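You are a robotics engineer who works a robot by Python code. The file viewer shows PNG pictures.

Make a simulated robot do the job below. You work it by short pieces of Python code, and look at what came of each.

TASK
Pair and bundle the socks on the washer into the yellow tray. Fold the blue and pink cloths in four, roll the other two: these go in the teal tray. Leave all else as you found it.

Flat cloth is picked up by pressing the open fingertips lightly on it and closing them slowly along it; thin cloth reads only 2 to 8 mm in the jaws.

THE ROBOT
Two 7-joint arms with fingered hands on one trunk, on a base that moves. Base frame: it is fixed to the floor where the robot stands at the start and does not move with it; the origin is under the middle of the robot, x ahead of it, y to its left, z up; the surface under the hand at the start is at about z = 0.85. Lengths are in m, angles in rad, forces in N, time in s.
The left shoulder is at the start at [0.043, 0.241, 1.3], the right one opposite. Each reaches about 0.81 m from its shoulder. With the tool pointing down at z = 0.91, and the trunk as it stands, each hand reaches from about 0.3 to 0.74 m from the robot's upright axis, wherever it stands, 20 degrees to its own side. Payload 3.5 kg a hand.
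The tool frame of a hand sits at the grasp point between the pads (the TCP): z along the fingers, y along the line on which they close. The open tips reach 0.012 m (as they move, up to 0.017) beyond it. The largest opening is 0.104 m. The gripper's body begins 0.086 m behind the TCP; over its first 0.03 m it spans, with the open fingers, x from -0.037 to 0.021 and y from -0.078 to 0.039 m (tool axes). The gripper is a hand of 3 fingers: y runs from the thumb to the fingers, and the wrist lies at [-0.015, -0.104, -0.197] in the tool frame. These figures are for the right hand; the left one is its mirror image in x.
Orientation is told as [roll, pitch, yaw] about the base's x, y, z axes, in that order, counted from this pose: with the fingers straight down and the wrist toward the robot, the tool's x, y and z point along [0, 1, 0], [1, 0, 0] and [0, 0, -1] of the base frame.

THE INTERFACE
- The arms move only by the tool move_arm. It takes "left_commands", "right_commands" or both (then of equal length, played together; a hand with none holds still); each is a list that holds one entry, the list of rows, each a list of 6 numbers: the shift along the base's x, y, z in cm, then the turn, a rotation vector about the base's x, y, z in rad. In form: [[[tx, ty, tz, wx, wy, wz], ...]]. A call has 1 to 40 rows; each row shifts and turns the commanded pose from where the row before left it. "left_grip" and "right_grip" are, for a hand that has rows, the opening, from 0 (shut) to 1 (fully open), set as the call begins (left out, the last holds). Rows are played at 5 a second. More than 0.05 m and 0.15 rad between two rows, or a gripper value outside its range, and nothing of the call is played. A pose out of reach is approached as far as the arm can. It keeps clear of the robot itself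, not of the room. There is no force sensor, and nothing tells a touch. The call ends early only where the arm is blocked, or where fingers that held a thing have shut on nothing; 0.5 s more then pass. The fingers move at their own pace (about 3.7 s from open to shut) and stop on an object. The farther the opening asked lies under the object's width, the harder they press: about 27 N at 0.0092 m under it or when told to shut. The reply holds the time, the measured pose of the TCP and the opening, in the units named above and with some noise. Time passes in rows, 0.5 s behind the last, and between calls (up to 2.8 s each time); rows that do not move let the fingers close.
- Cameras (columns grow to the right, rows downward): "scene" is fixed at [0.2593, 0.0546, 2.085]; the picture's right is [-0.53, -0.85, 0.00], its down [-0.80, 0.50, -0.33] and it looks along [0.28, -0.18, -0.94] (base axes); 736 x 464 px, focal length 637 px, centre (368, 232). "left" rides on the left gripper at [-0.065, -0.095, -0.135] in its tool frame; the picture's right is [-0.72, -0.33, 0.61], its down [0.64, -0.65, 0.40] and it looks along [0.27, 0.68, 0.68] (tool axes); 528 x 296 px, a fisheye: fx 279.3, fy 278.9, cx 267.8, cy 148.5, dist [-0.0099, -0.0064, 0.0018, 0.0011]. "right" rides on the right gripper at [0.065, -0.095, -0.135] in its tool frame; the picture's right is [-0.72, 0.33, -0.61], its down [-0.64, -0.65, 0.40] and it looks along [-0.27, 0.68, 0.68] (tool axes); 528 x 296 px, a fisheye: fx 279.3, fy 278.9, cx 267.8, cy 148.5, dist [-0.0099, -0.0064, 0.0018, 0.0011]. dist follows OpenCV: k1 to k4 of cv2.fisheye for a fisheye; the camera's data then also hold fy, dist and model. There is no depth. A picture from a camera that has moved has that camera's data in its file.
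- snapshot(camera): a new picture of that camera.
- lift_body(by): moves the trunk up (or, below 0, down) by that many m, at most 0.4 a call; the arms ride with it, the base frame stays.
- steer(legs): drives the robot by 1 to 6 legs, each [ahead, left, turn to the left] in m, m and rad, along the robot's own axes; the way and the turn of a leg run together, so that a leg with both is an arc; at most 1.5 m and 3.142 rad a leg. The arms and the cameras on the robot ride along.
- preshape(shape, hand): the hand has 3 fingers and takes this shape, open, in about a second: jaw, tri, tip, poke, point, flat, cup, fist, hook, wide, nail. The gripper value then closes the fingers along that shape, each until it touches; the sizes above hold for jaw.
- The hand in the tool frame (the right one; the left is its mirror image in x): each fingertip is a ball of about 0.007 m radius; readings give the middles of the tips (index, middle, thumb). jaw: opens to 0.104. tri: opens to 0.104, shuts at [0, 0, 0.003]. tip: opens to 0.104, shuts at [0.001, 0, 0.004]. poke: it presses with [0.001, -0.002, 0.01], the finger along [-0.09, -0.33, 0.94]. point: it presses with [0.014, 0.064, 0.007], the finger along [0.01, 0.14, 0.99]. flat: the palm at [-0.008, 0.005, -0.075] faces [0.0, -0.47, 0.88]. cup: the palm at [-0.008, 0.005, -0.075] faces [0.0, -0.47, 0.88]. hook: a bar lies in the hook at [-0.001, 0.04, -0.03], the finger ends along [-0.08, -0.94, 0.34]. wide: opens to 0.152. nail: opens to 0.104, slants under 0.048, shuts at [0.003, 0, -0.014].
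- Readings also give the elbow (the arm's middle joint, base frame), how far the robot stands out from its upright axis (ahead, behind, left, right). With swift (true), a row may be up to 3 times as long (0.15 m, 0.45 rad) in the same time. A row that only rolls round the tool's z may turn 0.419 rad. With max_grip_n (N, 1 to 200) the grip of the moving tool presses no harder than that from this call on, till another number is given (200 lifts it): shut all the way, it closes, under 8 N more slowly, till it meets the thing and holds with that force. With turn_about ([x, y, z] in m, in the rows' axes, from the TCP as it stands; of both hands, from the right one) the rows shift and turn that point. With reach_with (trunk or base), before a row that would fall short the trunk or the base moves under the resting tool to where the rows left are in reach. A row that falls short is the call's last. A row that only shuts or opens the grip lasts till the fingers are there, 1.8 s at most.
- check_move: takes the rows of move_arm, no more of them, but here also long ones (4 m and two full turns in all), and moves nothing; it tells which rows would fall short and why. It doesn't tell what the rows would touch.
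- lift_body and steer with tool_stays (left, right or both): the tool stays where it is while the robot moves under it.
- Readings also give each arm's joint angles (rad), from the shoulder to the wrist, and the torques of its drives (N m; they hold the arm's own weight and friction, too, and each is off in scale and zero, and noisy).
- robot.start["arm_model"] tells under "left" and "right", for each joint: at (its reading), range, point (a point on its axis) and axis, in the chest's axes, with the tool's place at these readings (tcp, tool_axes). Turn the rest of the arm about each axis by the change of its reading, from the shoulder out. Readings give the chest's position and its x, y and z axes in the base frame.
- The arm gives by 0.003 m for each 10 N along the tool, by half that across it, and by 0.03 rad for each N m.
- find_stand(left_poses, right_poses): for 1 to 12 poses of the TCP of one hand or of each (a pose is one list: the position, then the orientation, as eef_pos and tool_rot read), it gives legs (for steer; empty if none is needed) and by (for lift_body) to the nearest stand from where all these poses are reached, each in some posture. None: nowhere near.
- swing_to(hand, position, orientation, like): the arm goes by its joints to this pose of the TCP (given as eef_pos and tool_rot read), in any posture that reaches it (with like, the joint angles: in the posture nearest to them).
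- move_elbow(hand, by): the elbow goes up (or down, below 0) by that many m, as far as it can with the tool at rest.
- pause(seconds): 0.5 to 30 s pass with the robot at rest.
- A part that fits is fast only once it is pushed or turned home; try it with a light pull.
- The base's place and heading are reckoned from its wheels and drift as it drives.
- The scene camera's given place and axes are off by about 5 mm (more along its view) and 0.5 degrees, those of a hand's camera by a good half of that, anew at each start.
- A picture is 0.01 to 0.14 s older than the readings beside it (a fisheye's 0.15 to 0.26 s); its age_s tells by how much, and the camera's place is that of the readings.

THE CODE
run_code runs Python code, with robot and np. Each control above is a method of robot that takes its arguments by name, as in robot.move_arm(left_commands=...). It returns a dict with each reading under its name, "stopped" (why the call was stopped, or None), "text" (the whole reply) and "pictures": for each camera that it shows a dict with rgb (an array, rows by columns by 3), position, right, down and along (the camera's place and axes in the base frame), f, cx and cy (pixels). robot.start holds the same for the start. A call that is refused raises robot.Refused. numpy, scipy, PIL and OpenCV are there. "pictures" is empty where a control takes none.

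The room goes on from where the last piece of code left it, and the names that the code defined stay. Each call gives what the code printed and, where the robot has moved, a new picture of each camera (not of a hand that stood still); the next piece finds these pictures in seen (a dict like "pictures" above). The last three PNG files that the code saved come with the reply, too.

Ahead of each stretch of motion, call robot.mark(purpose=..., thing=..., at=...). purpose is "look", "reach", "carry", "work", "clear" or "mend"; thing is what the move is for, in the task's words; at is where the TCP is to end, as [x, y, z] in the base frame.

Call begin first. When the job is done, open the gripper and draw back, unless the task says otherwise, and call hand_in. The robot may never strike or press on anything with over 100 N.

Request:
begin()

```text
The code runs in /workdir/runs/start0.
time_s: 0.0
left_eef_pos: [0.477, 0.0971, 1.0854]
left_tool_rot: [0.002, 0.0, 0.0]
left_finger_gap: 0.1037
left_shape: jaw
left_fingertips: [[-0.0063, 0.0579, 0.0029], [0.011, 0.0583, 0.0035], [0.0, -0.0594, 0.0021]]
left_joint angles: [1.276, 0.545, -1.222, 2.035, 0.717, -1.693, 1.278]
left_joint torques: [12.57, 0.15, 6.47, 1.26, -0.63, 0.16, 0.06]
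left_elbow: [0.301, 0.374, 1.214]
right_eef_pos: [0.4238, -0.221, 1.0521]
right_tool_rot: [0.002, 0.0, 0.0]
right_finger_gap: 0.1036
right_shape: jaw
right_fingertips: [[0.006, 0.058, 0.0024], [-0.0109, 0.0586, 0.004], [-0.0002, -0.059, 0.0024]]
right_joint angles: [0.609, 0.782, -0.571, 2.335, 0.574, -1.726, 0.885]
right_joint torques: [7.86, 3.92, 4.53, 1.98, -0.39, 0.31, 0.01]
right_elbow: [0.18, -0.442, 1.121]
trunk travel left (down, up): [-0.396, 0.359]
robot x, y, heading: [0.0033, -0.0008, 0.004]
stands out: [0.55, 0.24, 0.44, 0.52]
chest position: [0.023, -0.0, 1.3014]
chest axes: [[0.998, 0.0, -0.0639], [0.0, 1.0, 0.0], [0.0639, 0.0, 0.998]]
at 0 s; pictures: scene, right, left
```

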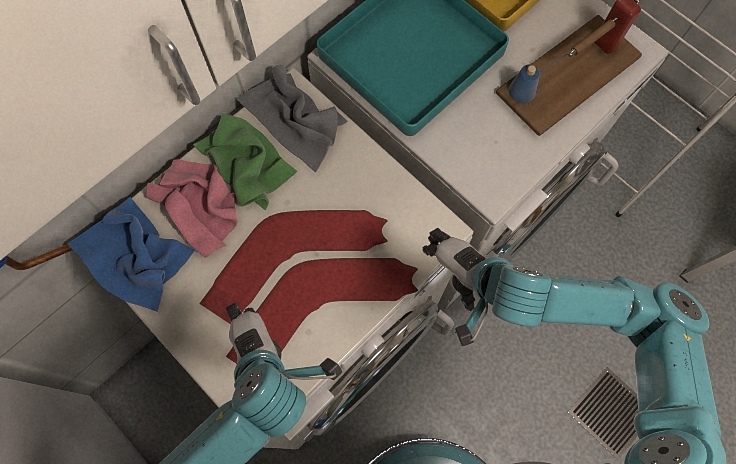

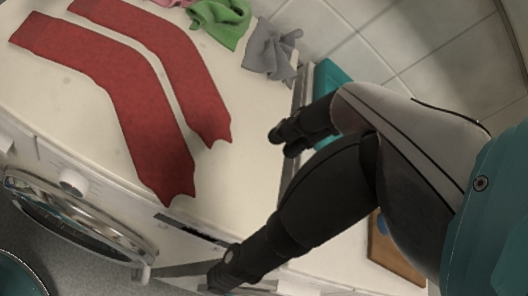

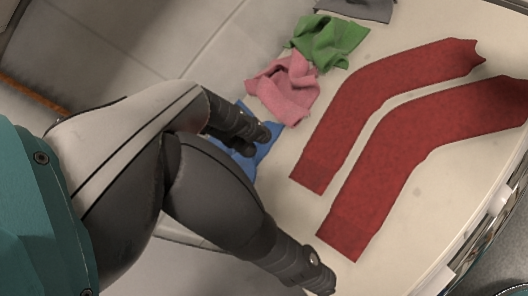

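```python
import numpy as np, cv2
from PIL import Image
print(robot.start.keys())
for k,v in robot.start['pictures'].items():
    print(k, {a:(b if a!='rgb' else b.shape) for a,b in v.items()})
print(robot.start['arm_model'])
def save(pic,name,scale=2,crop=None):
    im=pic['rgb'] if isinstance(pic,dict) else pic
    if crop is not None:
        im=im[crop[1]:crop[3],crop[0]:crop[2]]
    im=cv2.resize(im,None,fx=scale,fy=scale,interpolation=cv2.INTER_CUBIC)
    Image.fromarray(im).save(name)
P0=robot.start['pictures']
save(P0['scene'],'s.png',2.5)
save(P0['left'],'l.png',2.5)
save(P0['right'],'r.png',2.5)
print([m for m in dir(robot) if not m.startswith('_')])
```

```text
dict_keys(['stopped', 'text', 'time_s', 'left_eef_pos', 'left_tool_rot', 'left_finger_gap', 'left_shape', 'left_fingertips', 'left_joint angles', 'left_joint torques', 'left_elbow', 'right_eef_pos', 'right_tool_rot', 'right_finger_gap', 'right_shape', 'right_fingertips', 'right_joint angles', 'right_joint torques', 'right_elbow', 'trunk travel left (down, up)', 'robot x, y, heading', 'stands out', 'chest position', 'chest axes', 'pictures', 'arm_model'])
scene {'position': array([0.2593, 0.0546, 2.085 ]), 'right': array([-0.5257, -0.8507,  0.    ]), 'down': array([-0.8019,  0.4956, -0.3336]), 'along': array([ 0.2838, -0.1754, -0.9427]), 'f': 637.1, 'cx': 368.0, 'cy': 232.0, 'age_s': 0.029, 'rgb': (464, 736, 3)}
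right {'position': array([ 0.3292, -0.157 ,  1.187 ]), 'right': array([ 0.3266, -0.718 ,  0.6146]), 'down': array([-0.6522, -0.6418, -0.4034]), 'along': array([ 0.6841, -0.2691, -0.6779]), 'f': 279.3, 'cx': 267.8, 'cy': 148.5, 'fy': 278.9, 'dist': array([-0.0099, -0.0064,  0.0018,  0.0011]), 'model': 'fisheye', 'age_s': 0.244, 'rgb': (296, 528, 3)}
left {'position': array([0.3819, 0.0317, 1.2198]), 'right': array([-0.3251, -0.7202, -0.6129]), 'down': array([-0.6524,  0.64  , -0.4059]), 'along': array([ 0.6845,  0.268 , -0.6779]), 'f': 279.3, 'cx': 267.8, 'cy': 148.5, 'fy': 278.9, 'dist': array([-0.0099, -0.0064,  0.0018,  0.0011]), 'model': 'fisheye', 'age_s': 0.195, 'rgb': (296, 528, 3)}
{'left': {'at': [1.27531, 0.54454, -1.22103, 2.0354, 0.71768, -1.69227, 1.27706], 'range': [[-1.15192, 2.96706], [-0.40143, 2.56563], [-2.56563, 2.56563], [0.03491, 2.51327], [-2.86234, 2.86234], [-2.00713, 2.00713], [-3.00197, 3.00197]], 'point': [[0.02, 0.1735, 0.0], [0.02, 0.2405, 0.0], [0.094, 0.2874, -0.0225], [0.2831, 0.3737, -0.0698], [0.3237, 0.2919, -0.049], [0.35, 0.112, 0.0036], [0.3858, 0.112, -0.0381]], 'axis': [[0.0, -1.0, 0.0], [0.2911, 0.0, 0.9567], [-0.8183, -0.518, 0.249], [-0.1037, -0.2931, -0.9504], [-0.1387, 0.9505, -0.278], [-0.7259, -0.2885, -0.6244], [-0.6519, -0.0008, 0.7583]], 'slides': [False, False, False, False, False, False, False], 'tcp': [0.4669, 0.0971, -0.1865], 'tool_axes': [[0.0002, 1.0, 0.0013], [0.9979, -0.0003, 0.0643], [0.0643, 0.0013, -0.9979]]}, 'right': {'at': [0.60982, 0.78243, -0.5709, 2.33543, 0.57474, -1.72561, 0.88575], 'range': [[-1.15192, 2.96706], [-0.40143, 2.56563], [-2.56563, 2.56563], [0.03491, 2.51327], [-2.86234, 2.86234], [-2.00713, 2.00713], [-3.00197, 3.00197]], 'point': [[0.02, -0.1735, 0.0], [0.02, -0.2405, 0.0], [0.0568, -0.3043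, -0.0526], [0.1686, -0.4421, -0.1705], [0.2284, -0.381, -0.1324], [0.2992, -0.2363, -0.033], [0.335, -0.2362, -0.0747]], 'axis': [[0.0, -1.0, 0.0], [-0.8197, 0.0, -0.5728], [0.4062, -0.705, -0.5813], [0.1032, -0.5967, 0.7958], [0.374, 0.7646, 0.5249], [0.5876, -0.6332, 0.5038], [0.6513, 0.0007, -0.7588]], 'slides': [False, False, False, False, False, False, False], 'tcp': [0.416, -0.221, -0.2232], 'tool_axes': [[0.0, 1.0, 0.0009], [0.998, -0.0001, 0.0635], [0.0635, 0.0009, -0.998]]}}
['Refused', 'start']
at 0 s; pictures: s.png, l.png, r.png
```

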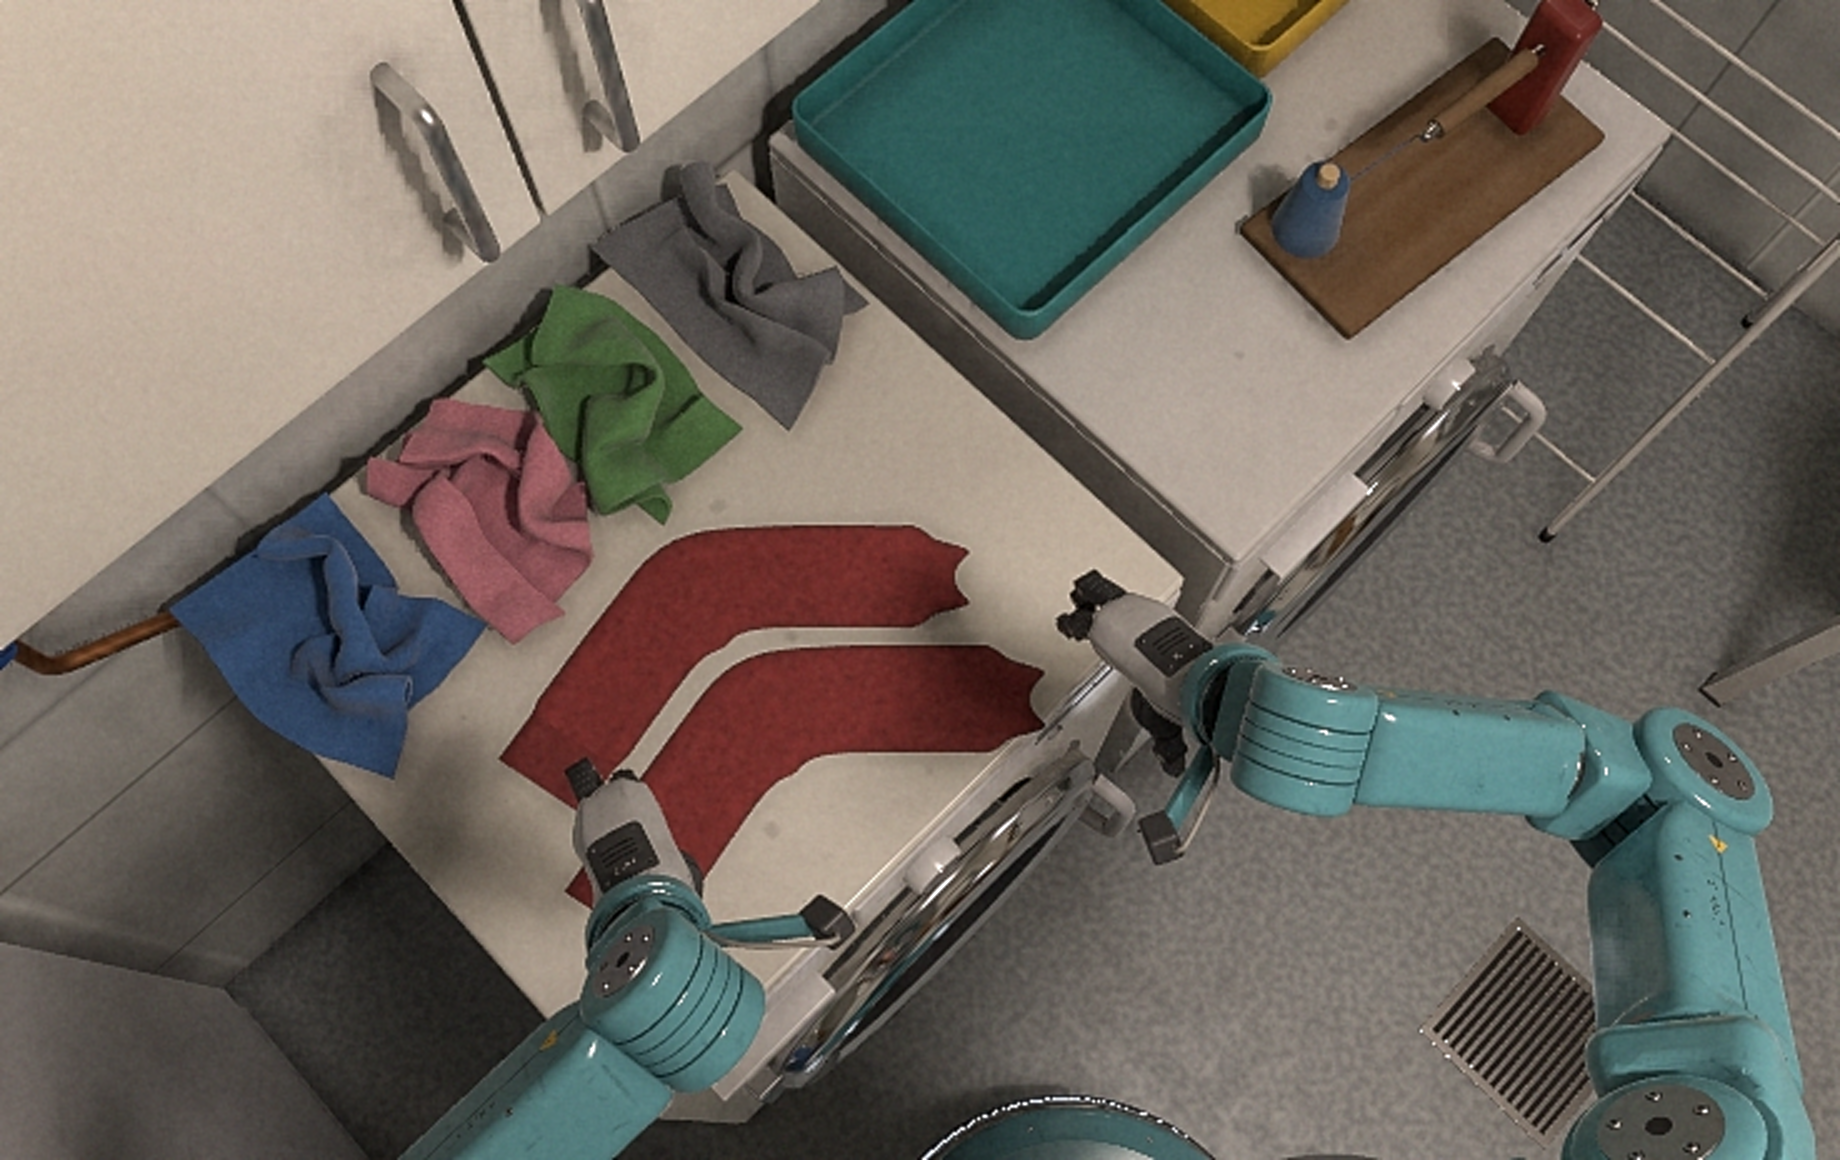

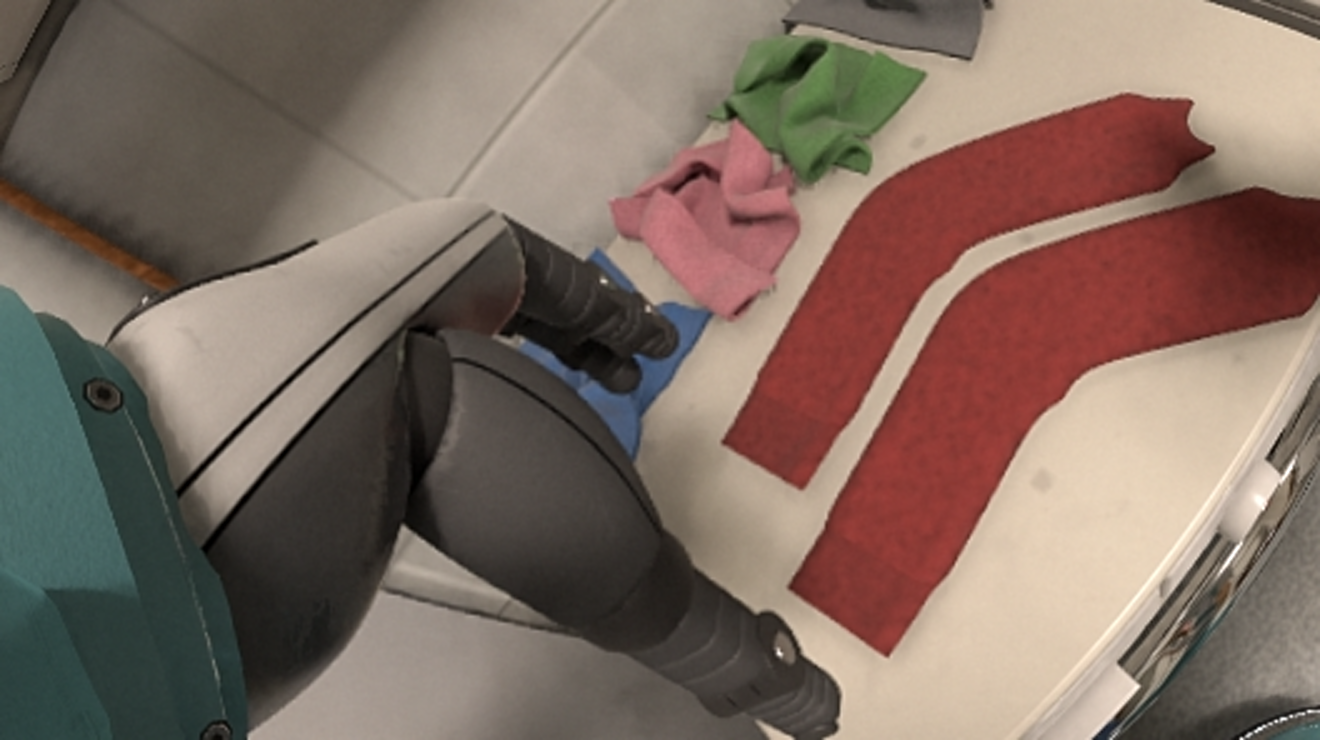

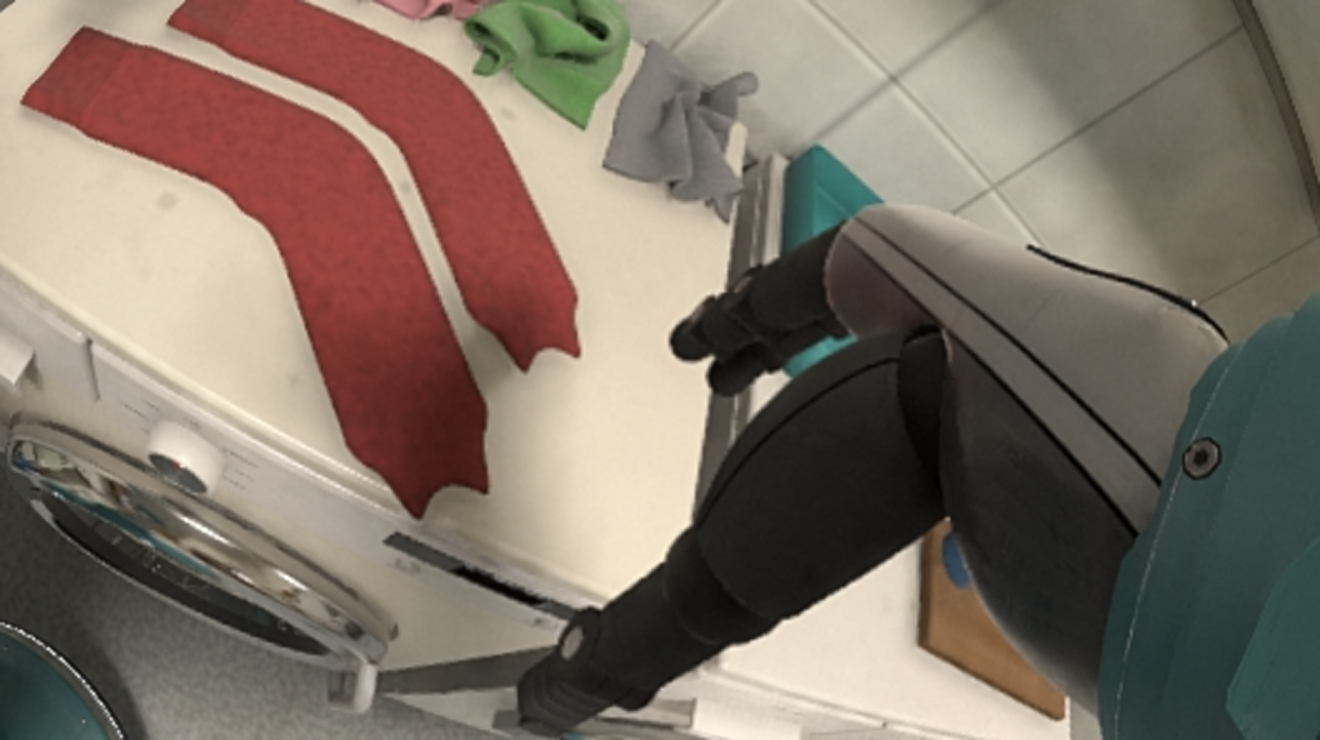

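```python
def ray(pic,u,v):
    if pic.get('model')=='fisheye':
        K=np.array([[pic['f'],0,pic['cx']],[0,pic['fy'],pic['cy']],[0,0,1]])
        p=cv2.fisheye.undistortPoints(np.array([[[u,v]]],float),K,np.array(pic['dist'],float).reshape(4,1))[0,0]
    else:
        p=[(u-pic['cx'])/pic['f'],(v-pic['cy'])/pic['f']]
    d=p[0]*pic['right']+p[1]*pic['down']+pic['along']
    return np.array(pic['position']),d/np.linalg.norm(d)
def onz(pic,u,v,z=0.85):
    o,d=ray(pic,u,v); return o+d*(z-o[2])/d[2]
def proj(pic,P):
    P=np.asarray(P,float); sh=P.shape[:-1]; Q=P.reshape(-1,3)-pic['position']
    x=Q@pic['right'];y=Q@pic['down'];z=Q@pic['along']
    if pic.get('model')=='fisheye':
        r=np.hypot(x,y)+1e-12; th=np.arctan2(r,z); k=pic['dist']
        td=th*(1+k[0]*th**2+k[1]*th**4+k[2]*th**6+k[3]*th**8)
        u=pic['f']*td*x/r+pic['cx']; v=pic['fy']*td*y/r+pic['cy']
        u[th>1.5]=-1e3
    else:
        u=pic['f']*x/z+pic['cx']; v=pic['f']*y/z+pic['cy']
    return np.stack([u,v],-1).reshape(*sh,2)
def tri(obs):
    A=np.zeros((3,3));b=np.zeros(3);rs=[]
    for pic,u,v in obs:
        o,d=ray(pic,u,v);M=np.eye(3)-np.outer(d,d);A+=M;b+=M@o;rs.append((o,M))
    p=np.linalg.solve(A,b)
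    return p,[round(float(np.linalg.norm(M@(p-o))),4) for o,M in rs]
def top(pic,name=None,xr=(0.3,1.1),yr=(-0.4,0.5),z=0.85,res=0.0007,grid=0.05,marks=(),gain=1.0):
    # image: up = +x, left = +y
    xs=np.arange(xr[1],xr[0],-res); ys=np.arange(yr[1],yr[0],-res)
    X,Y=np.meshgrid(xs,ys,indexing='ij')
    uv=proj(pic,np.stack([X,Y,np.full_like(X,z)],-1)).astype(np.float32)
    im=cv2.remap(pic['rgb'],uv[...,0],uv[...,1],cv2.INTER_CUBIC)
    if gain!=1: im=np.clip(im.astype(float)*gain,0,255).astype(np.uint8)
    if grid:
        ov=im.copy()
        for x in np.arange(np.ceil(xr[0]/grid)*grid,xr[1],grid):
            r=int(round((xr[1]-x)/res)); cv2.line(ov,(0,r),(im.shape[1],r),(255,255,0),1)
        for y in np.arange(np.ceil(yr[0]/grid)*grid,yr[1],grid):
            c=int(round((yr[1]-y)/res)); cv2.line(ov,(c,0),(c,im.shape[0]),(255,255,0),1)
        im=cv2.addWeighted(ov,0.3,im,0.7,0)
        for x in np.arange(np.ceil(xr[0]/grid)*grid,xr[1],grid):
            r=int(round((xr[1]-x)/res)); cv2.putText(im,'%.2f'%x,(2,r-2),cv2.FONT_HERSHEY_SIMPLEX,0.45,(255,255,255),1,cv2.LINE_AA)
        for y in np.arange(np.ceil(yr[0]/grid)*grid,yr[1],grid):
            c=int(round((yr[1]-y)/res)); cv2.putText(im,'%.2f'%y,(c+2,12),cv2.FONT_HERSHEY_SIMPLEX,0.45,(255,255,255),1,cv2.LINE_AA)
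    for m in marks:
        cv2.drawMarker(im,(int(round((yr[1]-m[1])/res)),int(round((xr[1]-m[0])/res))),(0,255,255),cv2.MARKER_CROSS,12,1)
    if name: Image.fromarray(im).save(name)
    return im
S,L,R=P0['scene'],P0['left'],P0['right']
k=2.5
def px(u,v,k=2.5): return ((u+0.5)/k-0.5,(v+0.5)/k-0.5)
for nm,obs in {'farsock cuff far':[(S,*px(501,758)),(L,*px(722,441))],
 'farsock toe1':[(S,*px(969,550)),(L,*px(1192,100)),(R,*px(580,356))],
 'farsock toe2':[(S,*px(968,604)),(L,*px(1215,151)),(R,*px(527,373))],
 'near toe1':[(S,*px(1044,671)),(R,*px(488,492))],
 'near cuff':[(S,*px(566,890)),(L,*px(790,586)),(R,*px(84,27))],
 'spot':[(S,*px(771,830)),(L,*px(1042,480)),(R,*px(167,201))],
 'green corner':[(S,*px(742,429)),(L,*px(927,72)),(R,*px(585,129))],
 }.items():
    print(nm,tri(obs))
top(S,'t.png',xr=(0.25,1.15),yr=(-1.0,0.55),res=0.001)
top(S,'t2.png',xr=(0.3,1.1),yr=(-0.35,0.5),res=0.0007)
```

```text
farsock cuff far (array([0.69448728, 0.18426713, 0.81432227]), [0.006, 0.006])
farsock toe1 (array([ 0.62207805, -0.22818846,  0.85732053]), [0.0108, 0.0092, 0.0027])
farsock toe2 (array([ 0.58386047, -0.20416764,  0.8564745 ]), [0.0113, 0.0084, 0.0031])
near toe1 (array([ 0.51891087, -0.22856933,  0.82371674]), [0.0035, 0.0035])
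near cuff (array([0.55951751, 0.18660713, 0.83445518]), [0.0062, 0.0098, 0.0057])
spot (array([0.51387812, 0.02393015, 0.84067966]), [0.0098, 0.0102, 0.002])
green corner (array([ 0.82129848, -0.12739686,  0.84983003]), [0.0114, 0.0131, 0.0036])
at 0 s; pictures: t.png, t2.png
```

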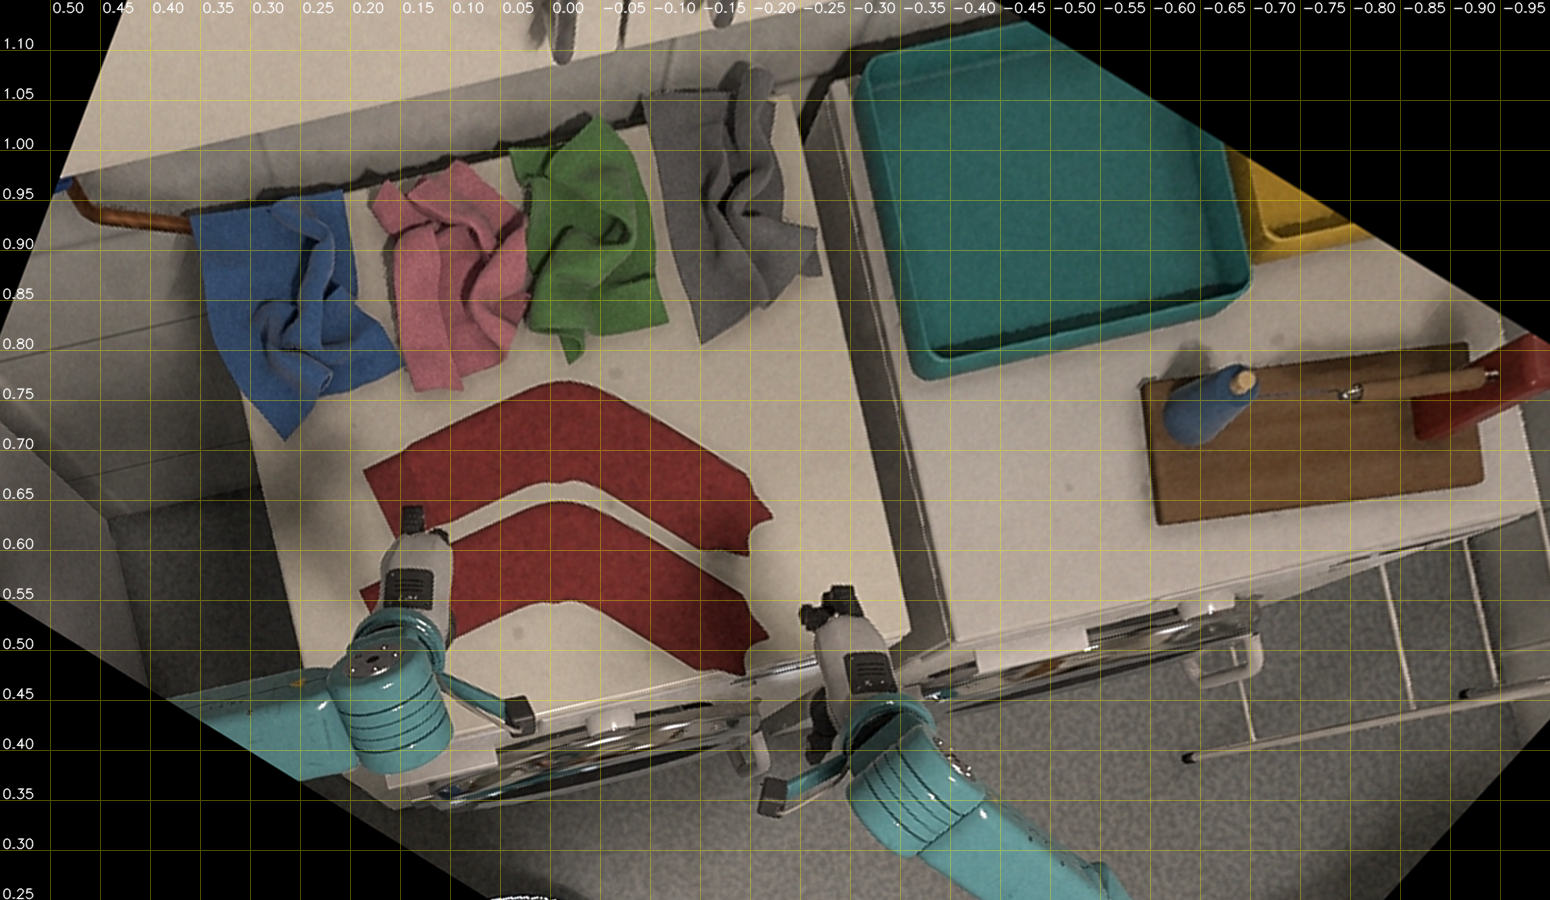

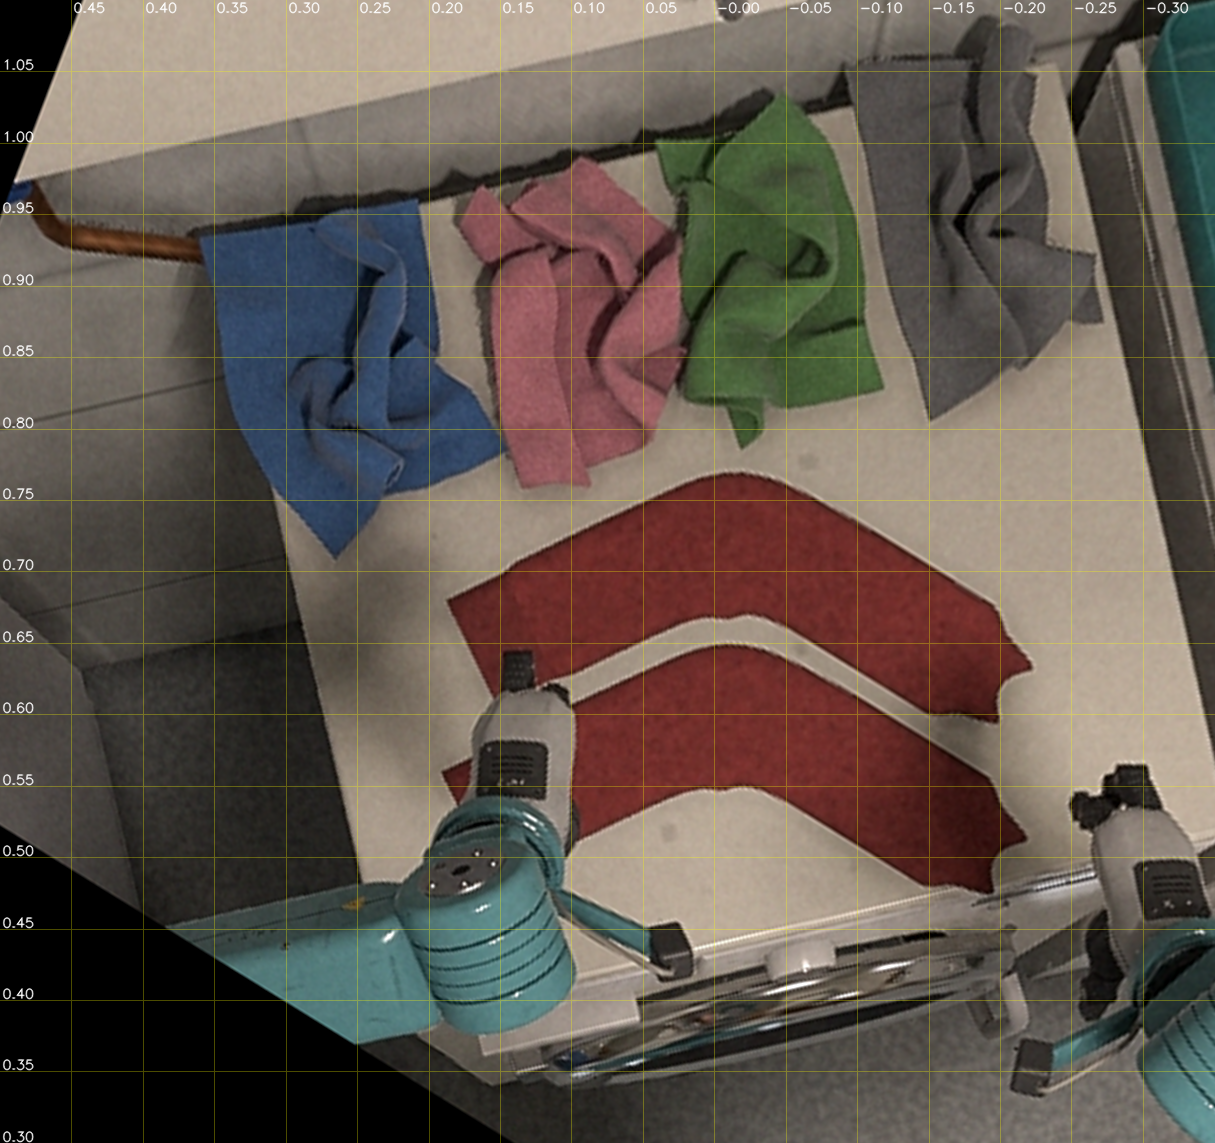

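```python
import time
t=time.time()
r=robot.snapshot(camera='scene'); print(time.time()-t, r.keys()); print(r['text'])
def snap(cam,n=1):
    ims=[];p=None
    for i in range(n):
        p=robot.snapshot(camera=cam)['pictures'][cam]; ims.append(p['rgb'].astype(float))
    p=dict(p); p['rgb']=np.clip(np.mean(ims,0),0,255).astype(np.uint8); return p
S=snap('scene',3);L=snap('left',3);R=snap('right',3)
print(time.time()-t)
top(S,'t.png',xr=(0.35,1.1),yr=(-0.4,0.4),res=0.0008)
top(L,'t2.png',xr=(0.35,1.1),yr=(-0.4,0.4),res=0.0008)
top(R,'t3.png',xr=(0.35,1.1),yr=(-0.4,0.4),res=0.0008)
```

```text
0.6401376724243164 dict_keys(['stopped', 'text', 'taken', 'pictures'])
taken
5.018014907836914
at 0 s; pictures: t.png, t2.png, t3.png
```

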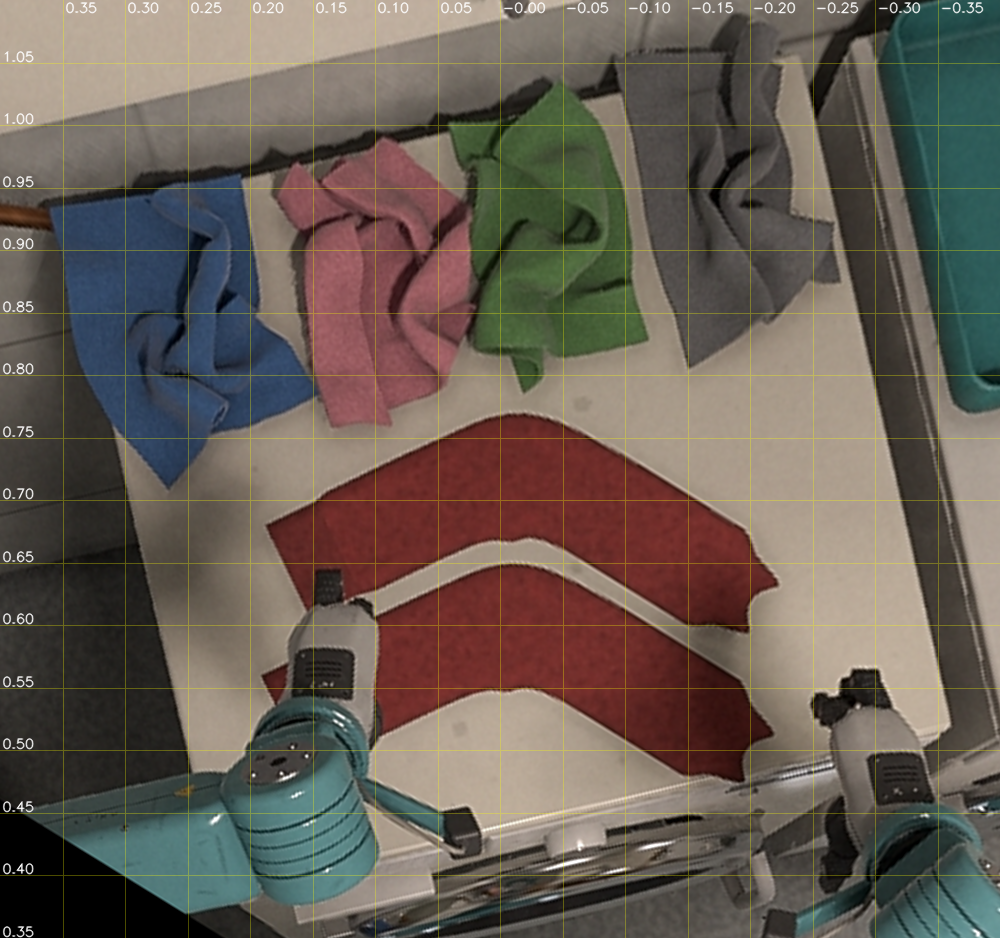

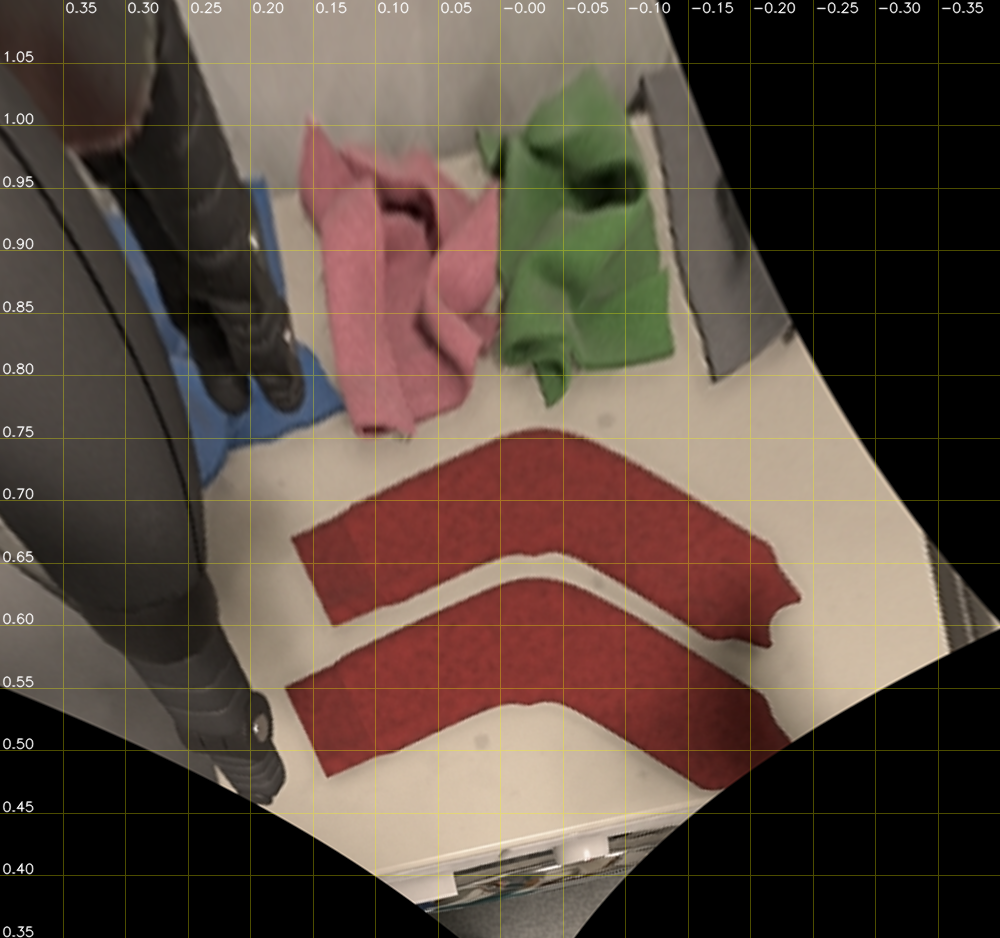

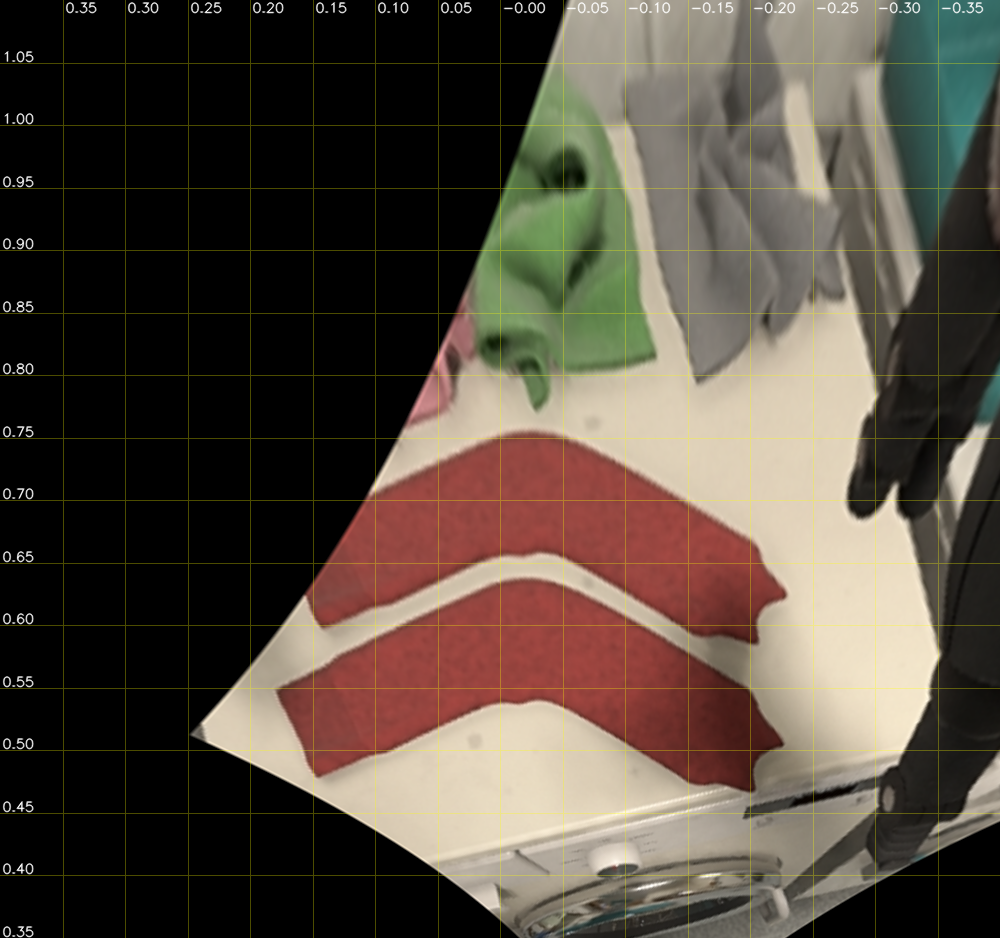

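```python
from scipy.spatial.transform import Rotation as Rot
from scipy.optimize import least_squares
from scipy.spatial import cKDTree
from scipy import ndimage as ndi
def corr(pic,c):
    p=dict(pic); A=np.array([pic['right'],pic['down'],pic['along']]).T
    U,_,Vt=np.linalg.svd(A);A=U@Vt
    p['position']=np.array(pic['position'])+A@c[:3]
    B=A@Rot.from_rotvec(c[3:6]).as_matrix()
    p['right'],p['down'],p['along']=B.T
    return p
def rays(pic,uv):
    uv=np.asarray(uv,float).reshape(-1,2)
    if pic.get('model')=='fisheye':
        K=np.array([[pic['f'],0,pic['cx']],[0,pic['fy'],pic['cy']],[0,0,1]])
        p=cv2.fisheye.undistortPoints(uv.reshape(-1,1,2),K,np.array(pic['dist'],float).reshape(4,1))[:,0]
    else: p=(uv-[pic['cx'],pic['cy']])/pic['f']
    return p[:,:1]*pic['right']+p[:,1:]*pic['down']+pic['along']
def onzs(pic,uv,z):
    d=rays(pic,uv);o=np.array(pic['position']);return o+d*((z-o[2])/d[:,2:])
def sockcont(pic,k=4):
    im=cv2.resize(pic['rgb'],None,fx=k,fy=k,interpolation=cv2.INTER_CUBIC).astype(float)
    red=(im[...,0]>1.75*im[...,1])&(im[...,0]>1.6*im[...,2])&(im[...,0]>50)
    red=ndi.binary_opening(red,iterations=2)
    lab,n=ndi.label(red); sz=ndi.sum(red,lab,range(1,n+1))
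    core=np.isin(lab,1+np.argsort(-sz)[:2])
    g=im[...,1]; 
    inn=ndi.binary_erosion(core,iterations=k); out=ndi.binary_dilation(core,iterations=3*k)&~ndi.binary_dilation(core,iterations=2*k)
    gi=ndi.gaussian_filter(g*inn,3*k)/(ndi.gaussian_filter(inn*1.0,3*k)+1e-9)
    go=ndi.gaussian_filter(g*out,3*k)/(ndi.gaussian_filter(out*1.0,3*k)+1e-9)
    m=(g<(gi+go)/2)&ndi.binary_dilation(core,iterations=2*k)|inn
    cs,_=cv2.findContours(m.astype(np.uint8),cv2.RETR_EXTERNAL,cv2.CHAIN_APPROX_NONE)
    cs=[c[:,0] for c in cs if len(c)>200]
    c=np.concatenate(cs); ok=(c[:,0]>8)&(c[:,1]>8)&(c[:,0]<m.shape[1]-8)&(c[:,1]<m.shape[0]-8)
    return (c[ok]+0.5)/k-0.5
cS,cL,cR=sockcont(S),sockcont(L),sockcont(R)
w=onzs(S,cS,0.85); cS=cS[(w[:,1]>-0.3)&~((w[:,1]>0.09)&(w[:,0]<0.655))]
def resid(x,cS=cS):
    s,l,r=corr(S,x[0:6]),corr(L,x[6:12]),corr(R,x[12:18]);z=0.851+x[18]
    a,b,c=onzs(s,cS,z)[:,:2],onzs(l,cL,z)[:,:2],onzs(r,cR,z)[:,:2]
    out=[]
    for p,q in((a[::8],b),(a[::8],c),(c[::12],b)):
        d,_=cKDTree(q).query(p); out.append(np.minimum(d,0.006)/0.003)
    sig=np.array([.004,.004,.007]+[.007]*3+([.0025]*3+[.004]*3)*2+[.01])
    return np.concatenate(out+[x/sig])
# initial guess from corner points
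obs=[[(0,*px(501,758)),(1,*px(722,441))],[(0,*px(969,550)),(1,*px(1192,100)),(2,*px(580,356))],[(0,*px(968,604)),(1,*px(1215,151)),(2,*px(527,373))],
 [(0,*px(1044,671)),(2,*px(488,492))],[(0,*px(566,890)),(1,*px(790,586)),(2,*px(84,27))],[(0,*px(771,830)),(1,*px(1042,480)),(2,*px(167,201))],[(0,*px(716,506)),(1,*px(918,141)),(2,*px(509,113))],[(1,*px(889,657)),(2,*px(21,103))]]
def res0(x):
    cams=[corr(S,x[0:6]),corr(L,x[6:12]),corr(R,x[12:18])];z=0.851+x[18];out=[]
    for o in obs:
        ps=np.array([onz(cams[i],u,v,z)[:2] for i,u,v in o]); out+=list(((ps-ps.mean(0))/0.0015).ravel())
    sig=np.array([.004,.004,.007]+[.007]*3+([.0025]*3+[.004]*3)*2+[.01])
    return np.concatenate([out,x/sig])
s0=least_squares(res0,np.zeros(19),x_scale=0.003); print(s0.x.round(4),s0.cost)
s1=least_squares(resid,s0.x,x_scale=0.003,diff_step=None); print(s1.x.round(4),s1.cost)
CAL={'scene':s1.x[0:6],'left':s1.x[6:12],'right':s1.x[12:18]}
z0=0.85+s1.x[18]
a=top(corr(S,CAL['scene']),None,xr=(0.35,1.1),yr=(-0.4,0.4),res=0.0008,z=z0)
b=top(corr(L,CAL['left']),None,xr=(0.35,1.1),yr=(-0.4,0.4),res=0.0008,z=z0)
c=top(corr(R,CAL['right']),None,xr=(0.35,1.1),yr=(-0.4,0.4),res=0.0008,z=z0)
Image.fromarray(np.stack([a[...,1],b[...,1],c[...,1]],-1)).save('t.png')
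```

```text
[ 0.0026  0.0001  0.0055 -0.0008  0.0098 -0.0013 -0.0028  0.0011  0.0019
 -0.0035 -0.0033 -0.0026  0.0017  0.0018 -0.0007 -0.0019  0.003   0.0033
 -0.0012] 8.986898745114765
[ 0.0022 -0.0001  0.0064 -0.0009  0.01   -0.0025 -0.0026 -0.0002  0.0021
 -0.0066 -0.0037 -0.0025  0.0006  0.0021 -0.0015 -0.0004  0.0069  0.0048
 -0.0006] 145.00645586766584
at 0 s; pictures: t.png
```

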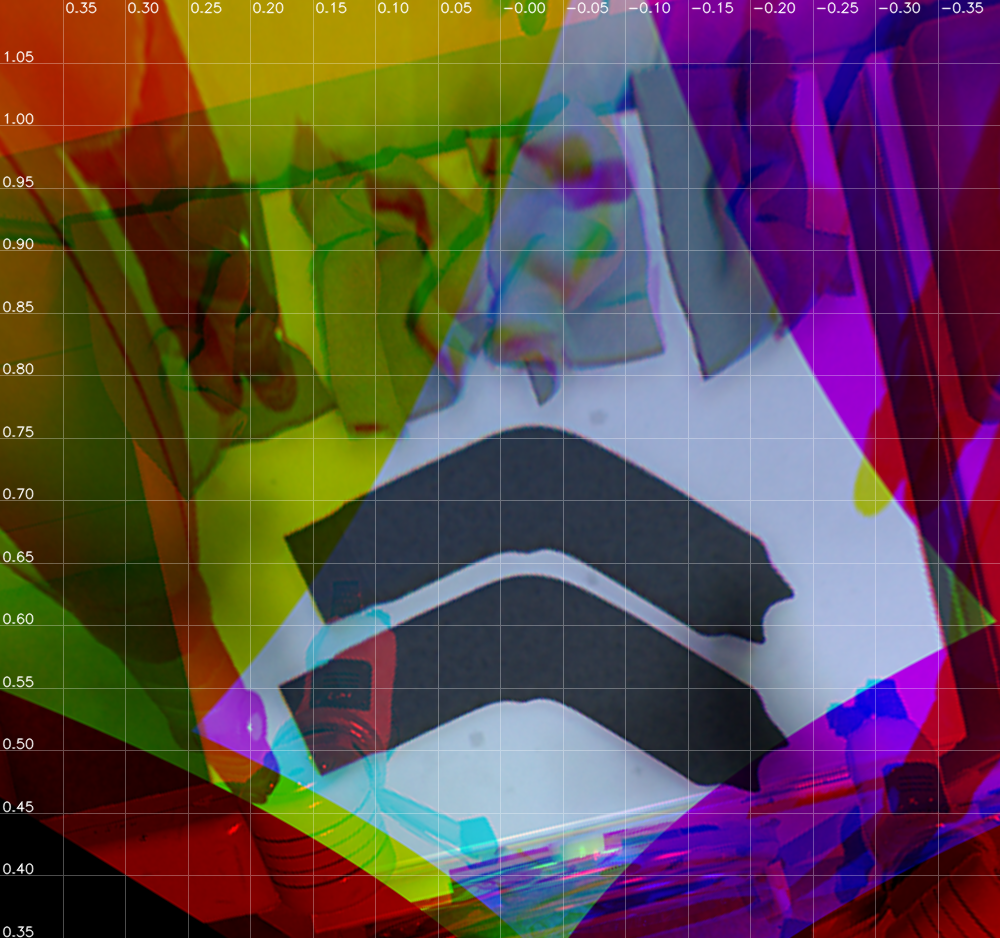

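```python
R0=np.array([[0,1,0],[1,0,0],[0,0,-1]],float).T
def Rtool(rpy): return Rot.from_euler('xyz',rpy).as_matrix()@R0
def C(pic,name): return corr(pic,CAL[name])
Sc,Lc,Rc=C(S,'scene'),C(L,'left'),C(R,'right')
st=robot.start
def tips(st,h):
    return np.array(st[h+'_eef_pos'])+np.array(st[h+'_fingertips'])@Rtool(st[h+'_tool_rot']).T
def overlay(pic,pts,k=4,rad=0.007,crop=None):
    im=cv2.resize(pic['rgb'],None,fx=k,fy=k,interpolation=cv2.INTER_CUBIC)
    im=(255*(im/255.)**0.7).astype(np.uint8)
    for p in pts:
        uv=(proj(pic,p)+0.5)*k-0.5; rr=rad/np.linalg.norm(p-pic['position'])*pic['f']*k
        cv2.circle(im,(int(round(uv[0])),int(round(uv[1]))),int(round(rr)),(0,255,0),1,cv2.LINE_AA)
    if crop: im=im[crop[1]*k:crop[3]*k,crop[0]*k:crop[2]*k]
    return im
a=overlay(Lc,tips(st,'left'),crop=(200,100,360,296));b=overlay(Rc,tips(st,'right'),crop=(190,100,350,296))
Image.fromarray(np.hstack([a,b])).save('a.png')
Image.fromarray(overlay(Sc,list(tips(st,'left'))+list(tips(st,'right')),crop=(200,210,520,400))).save('b.png')
top(Sc,'t.png',xr=(0.25,1.15),yr=(-1.0,0.55),res=0.001)
```

```text
at 0 s; pictures: a.png, b.png, t.png
```

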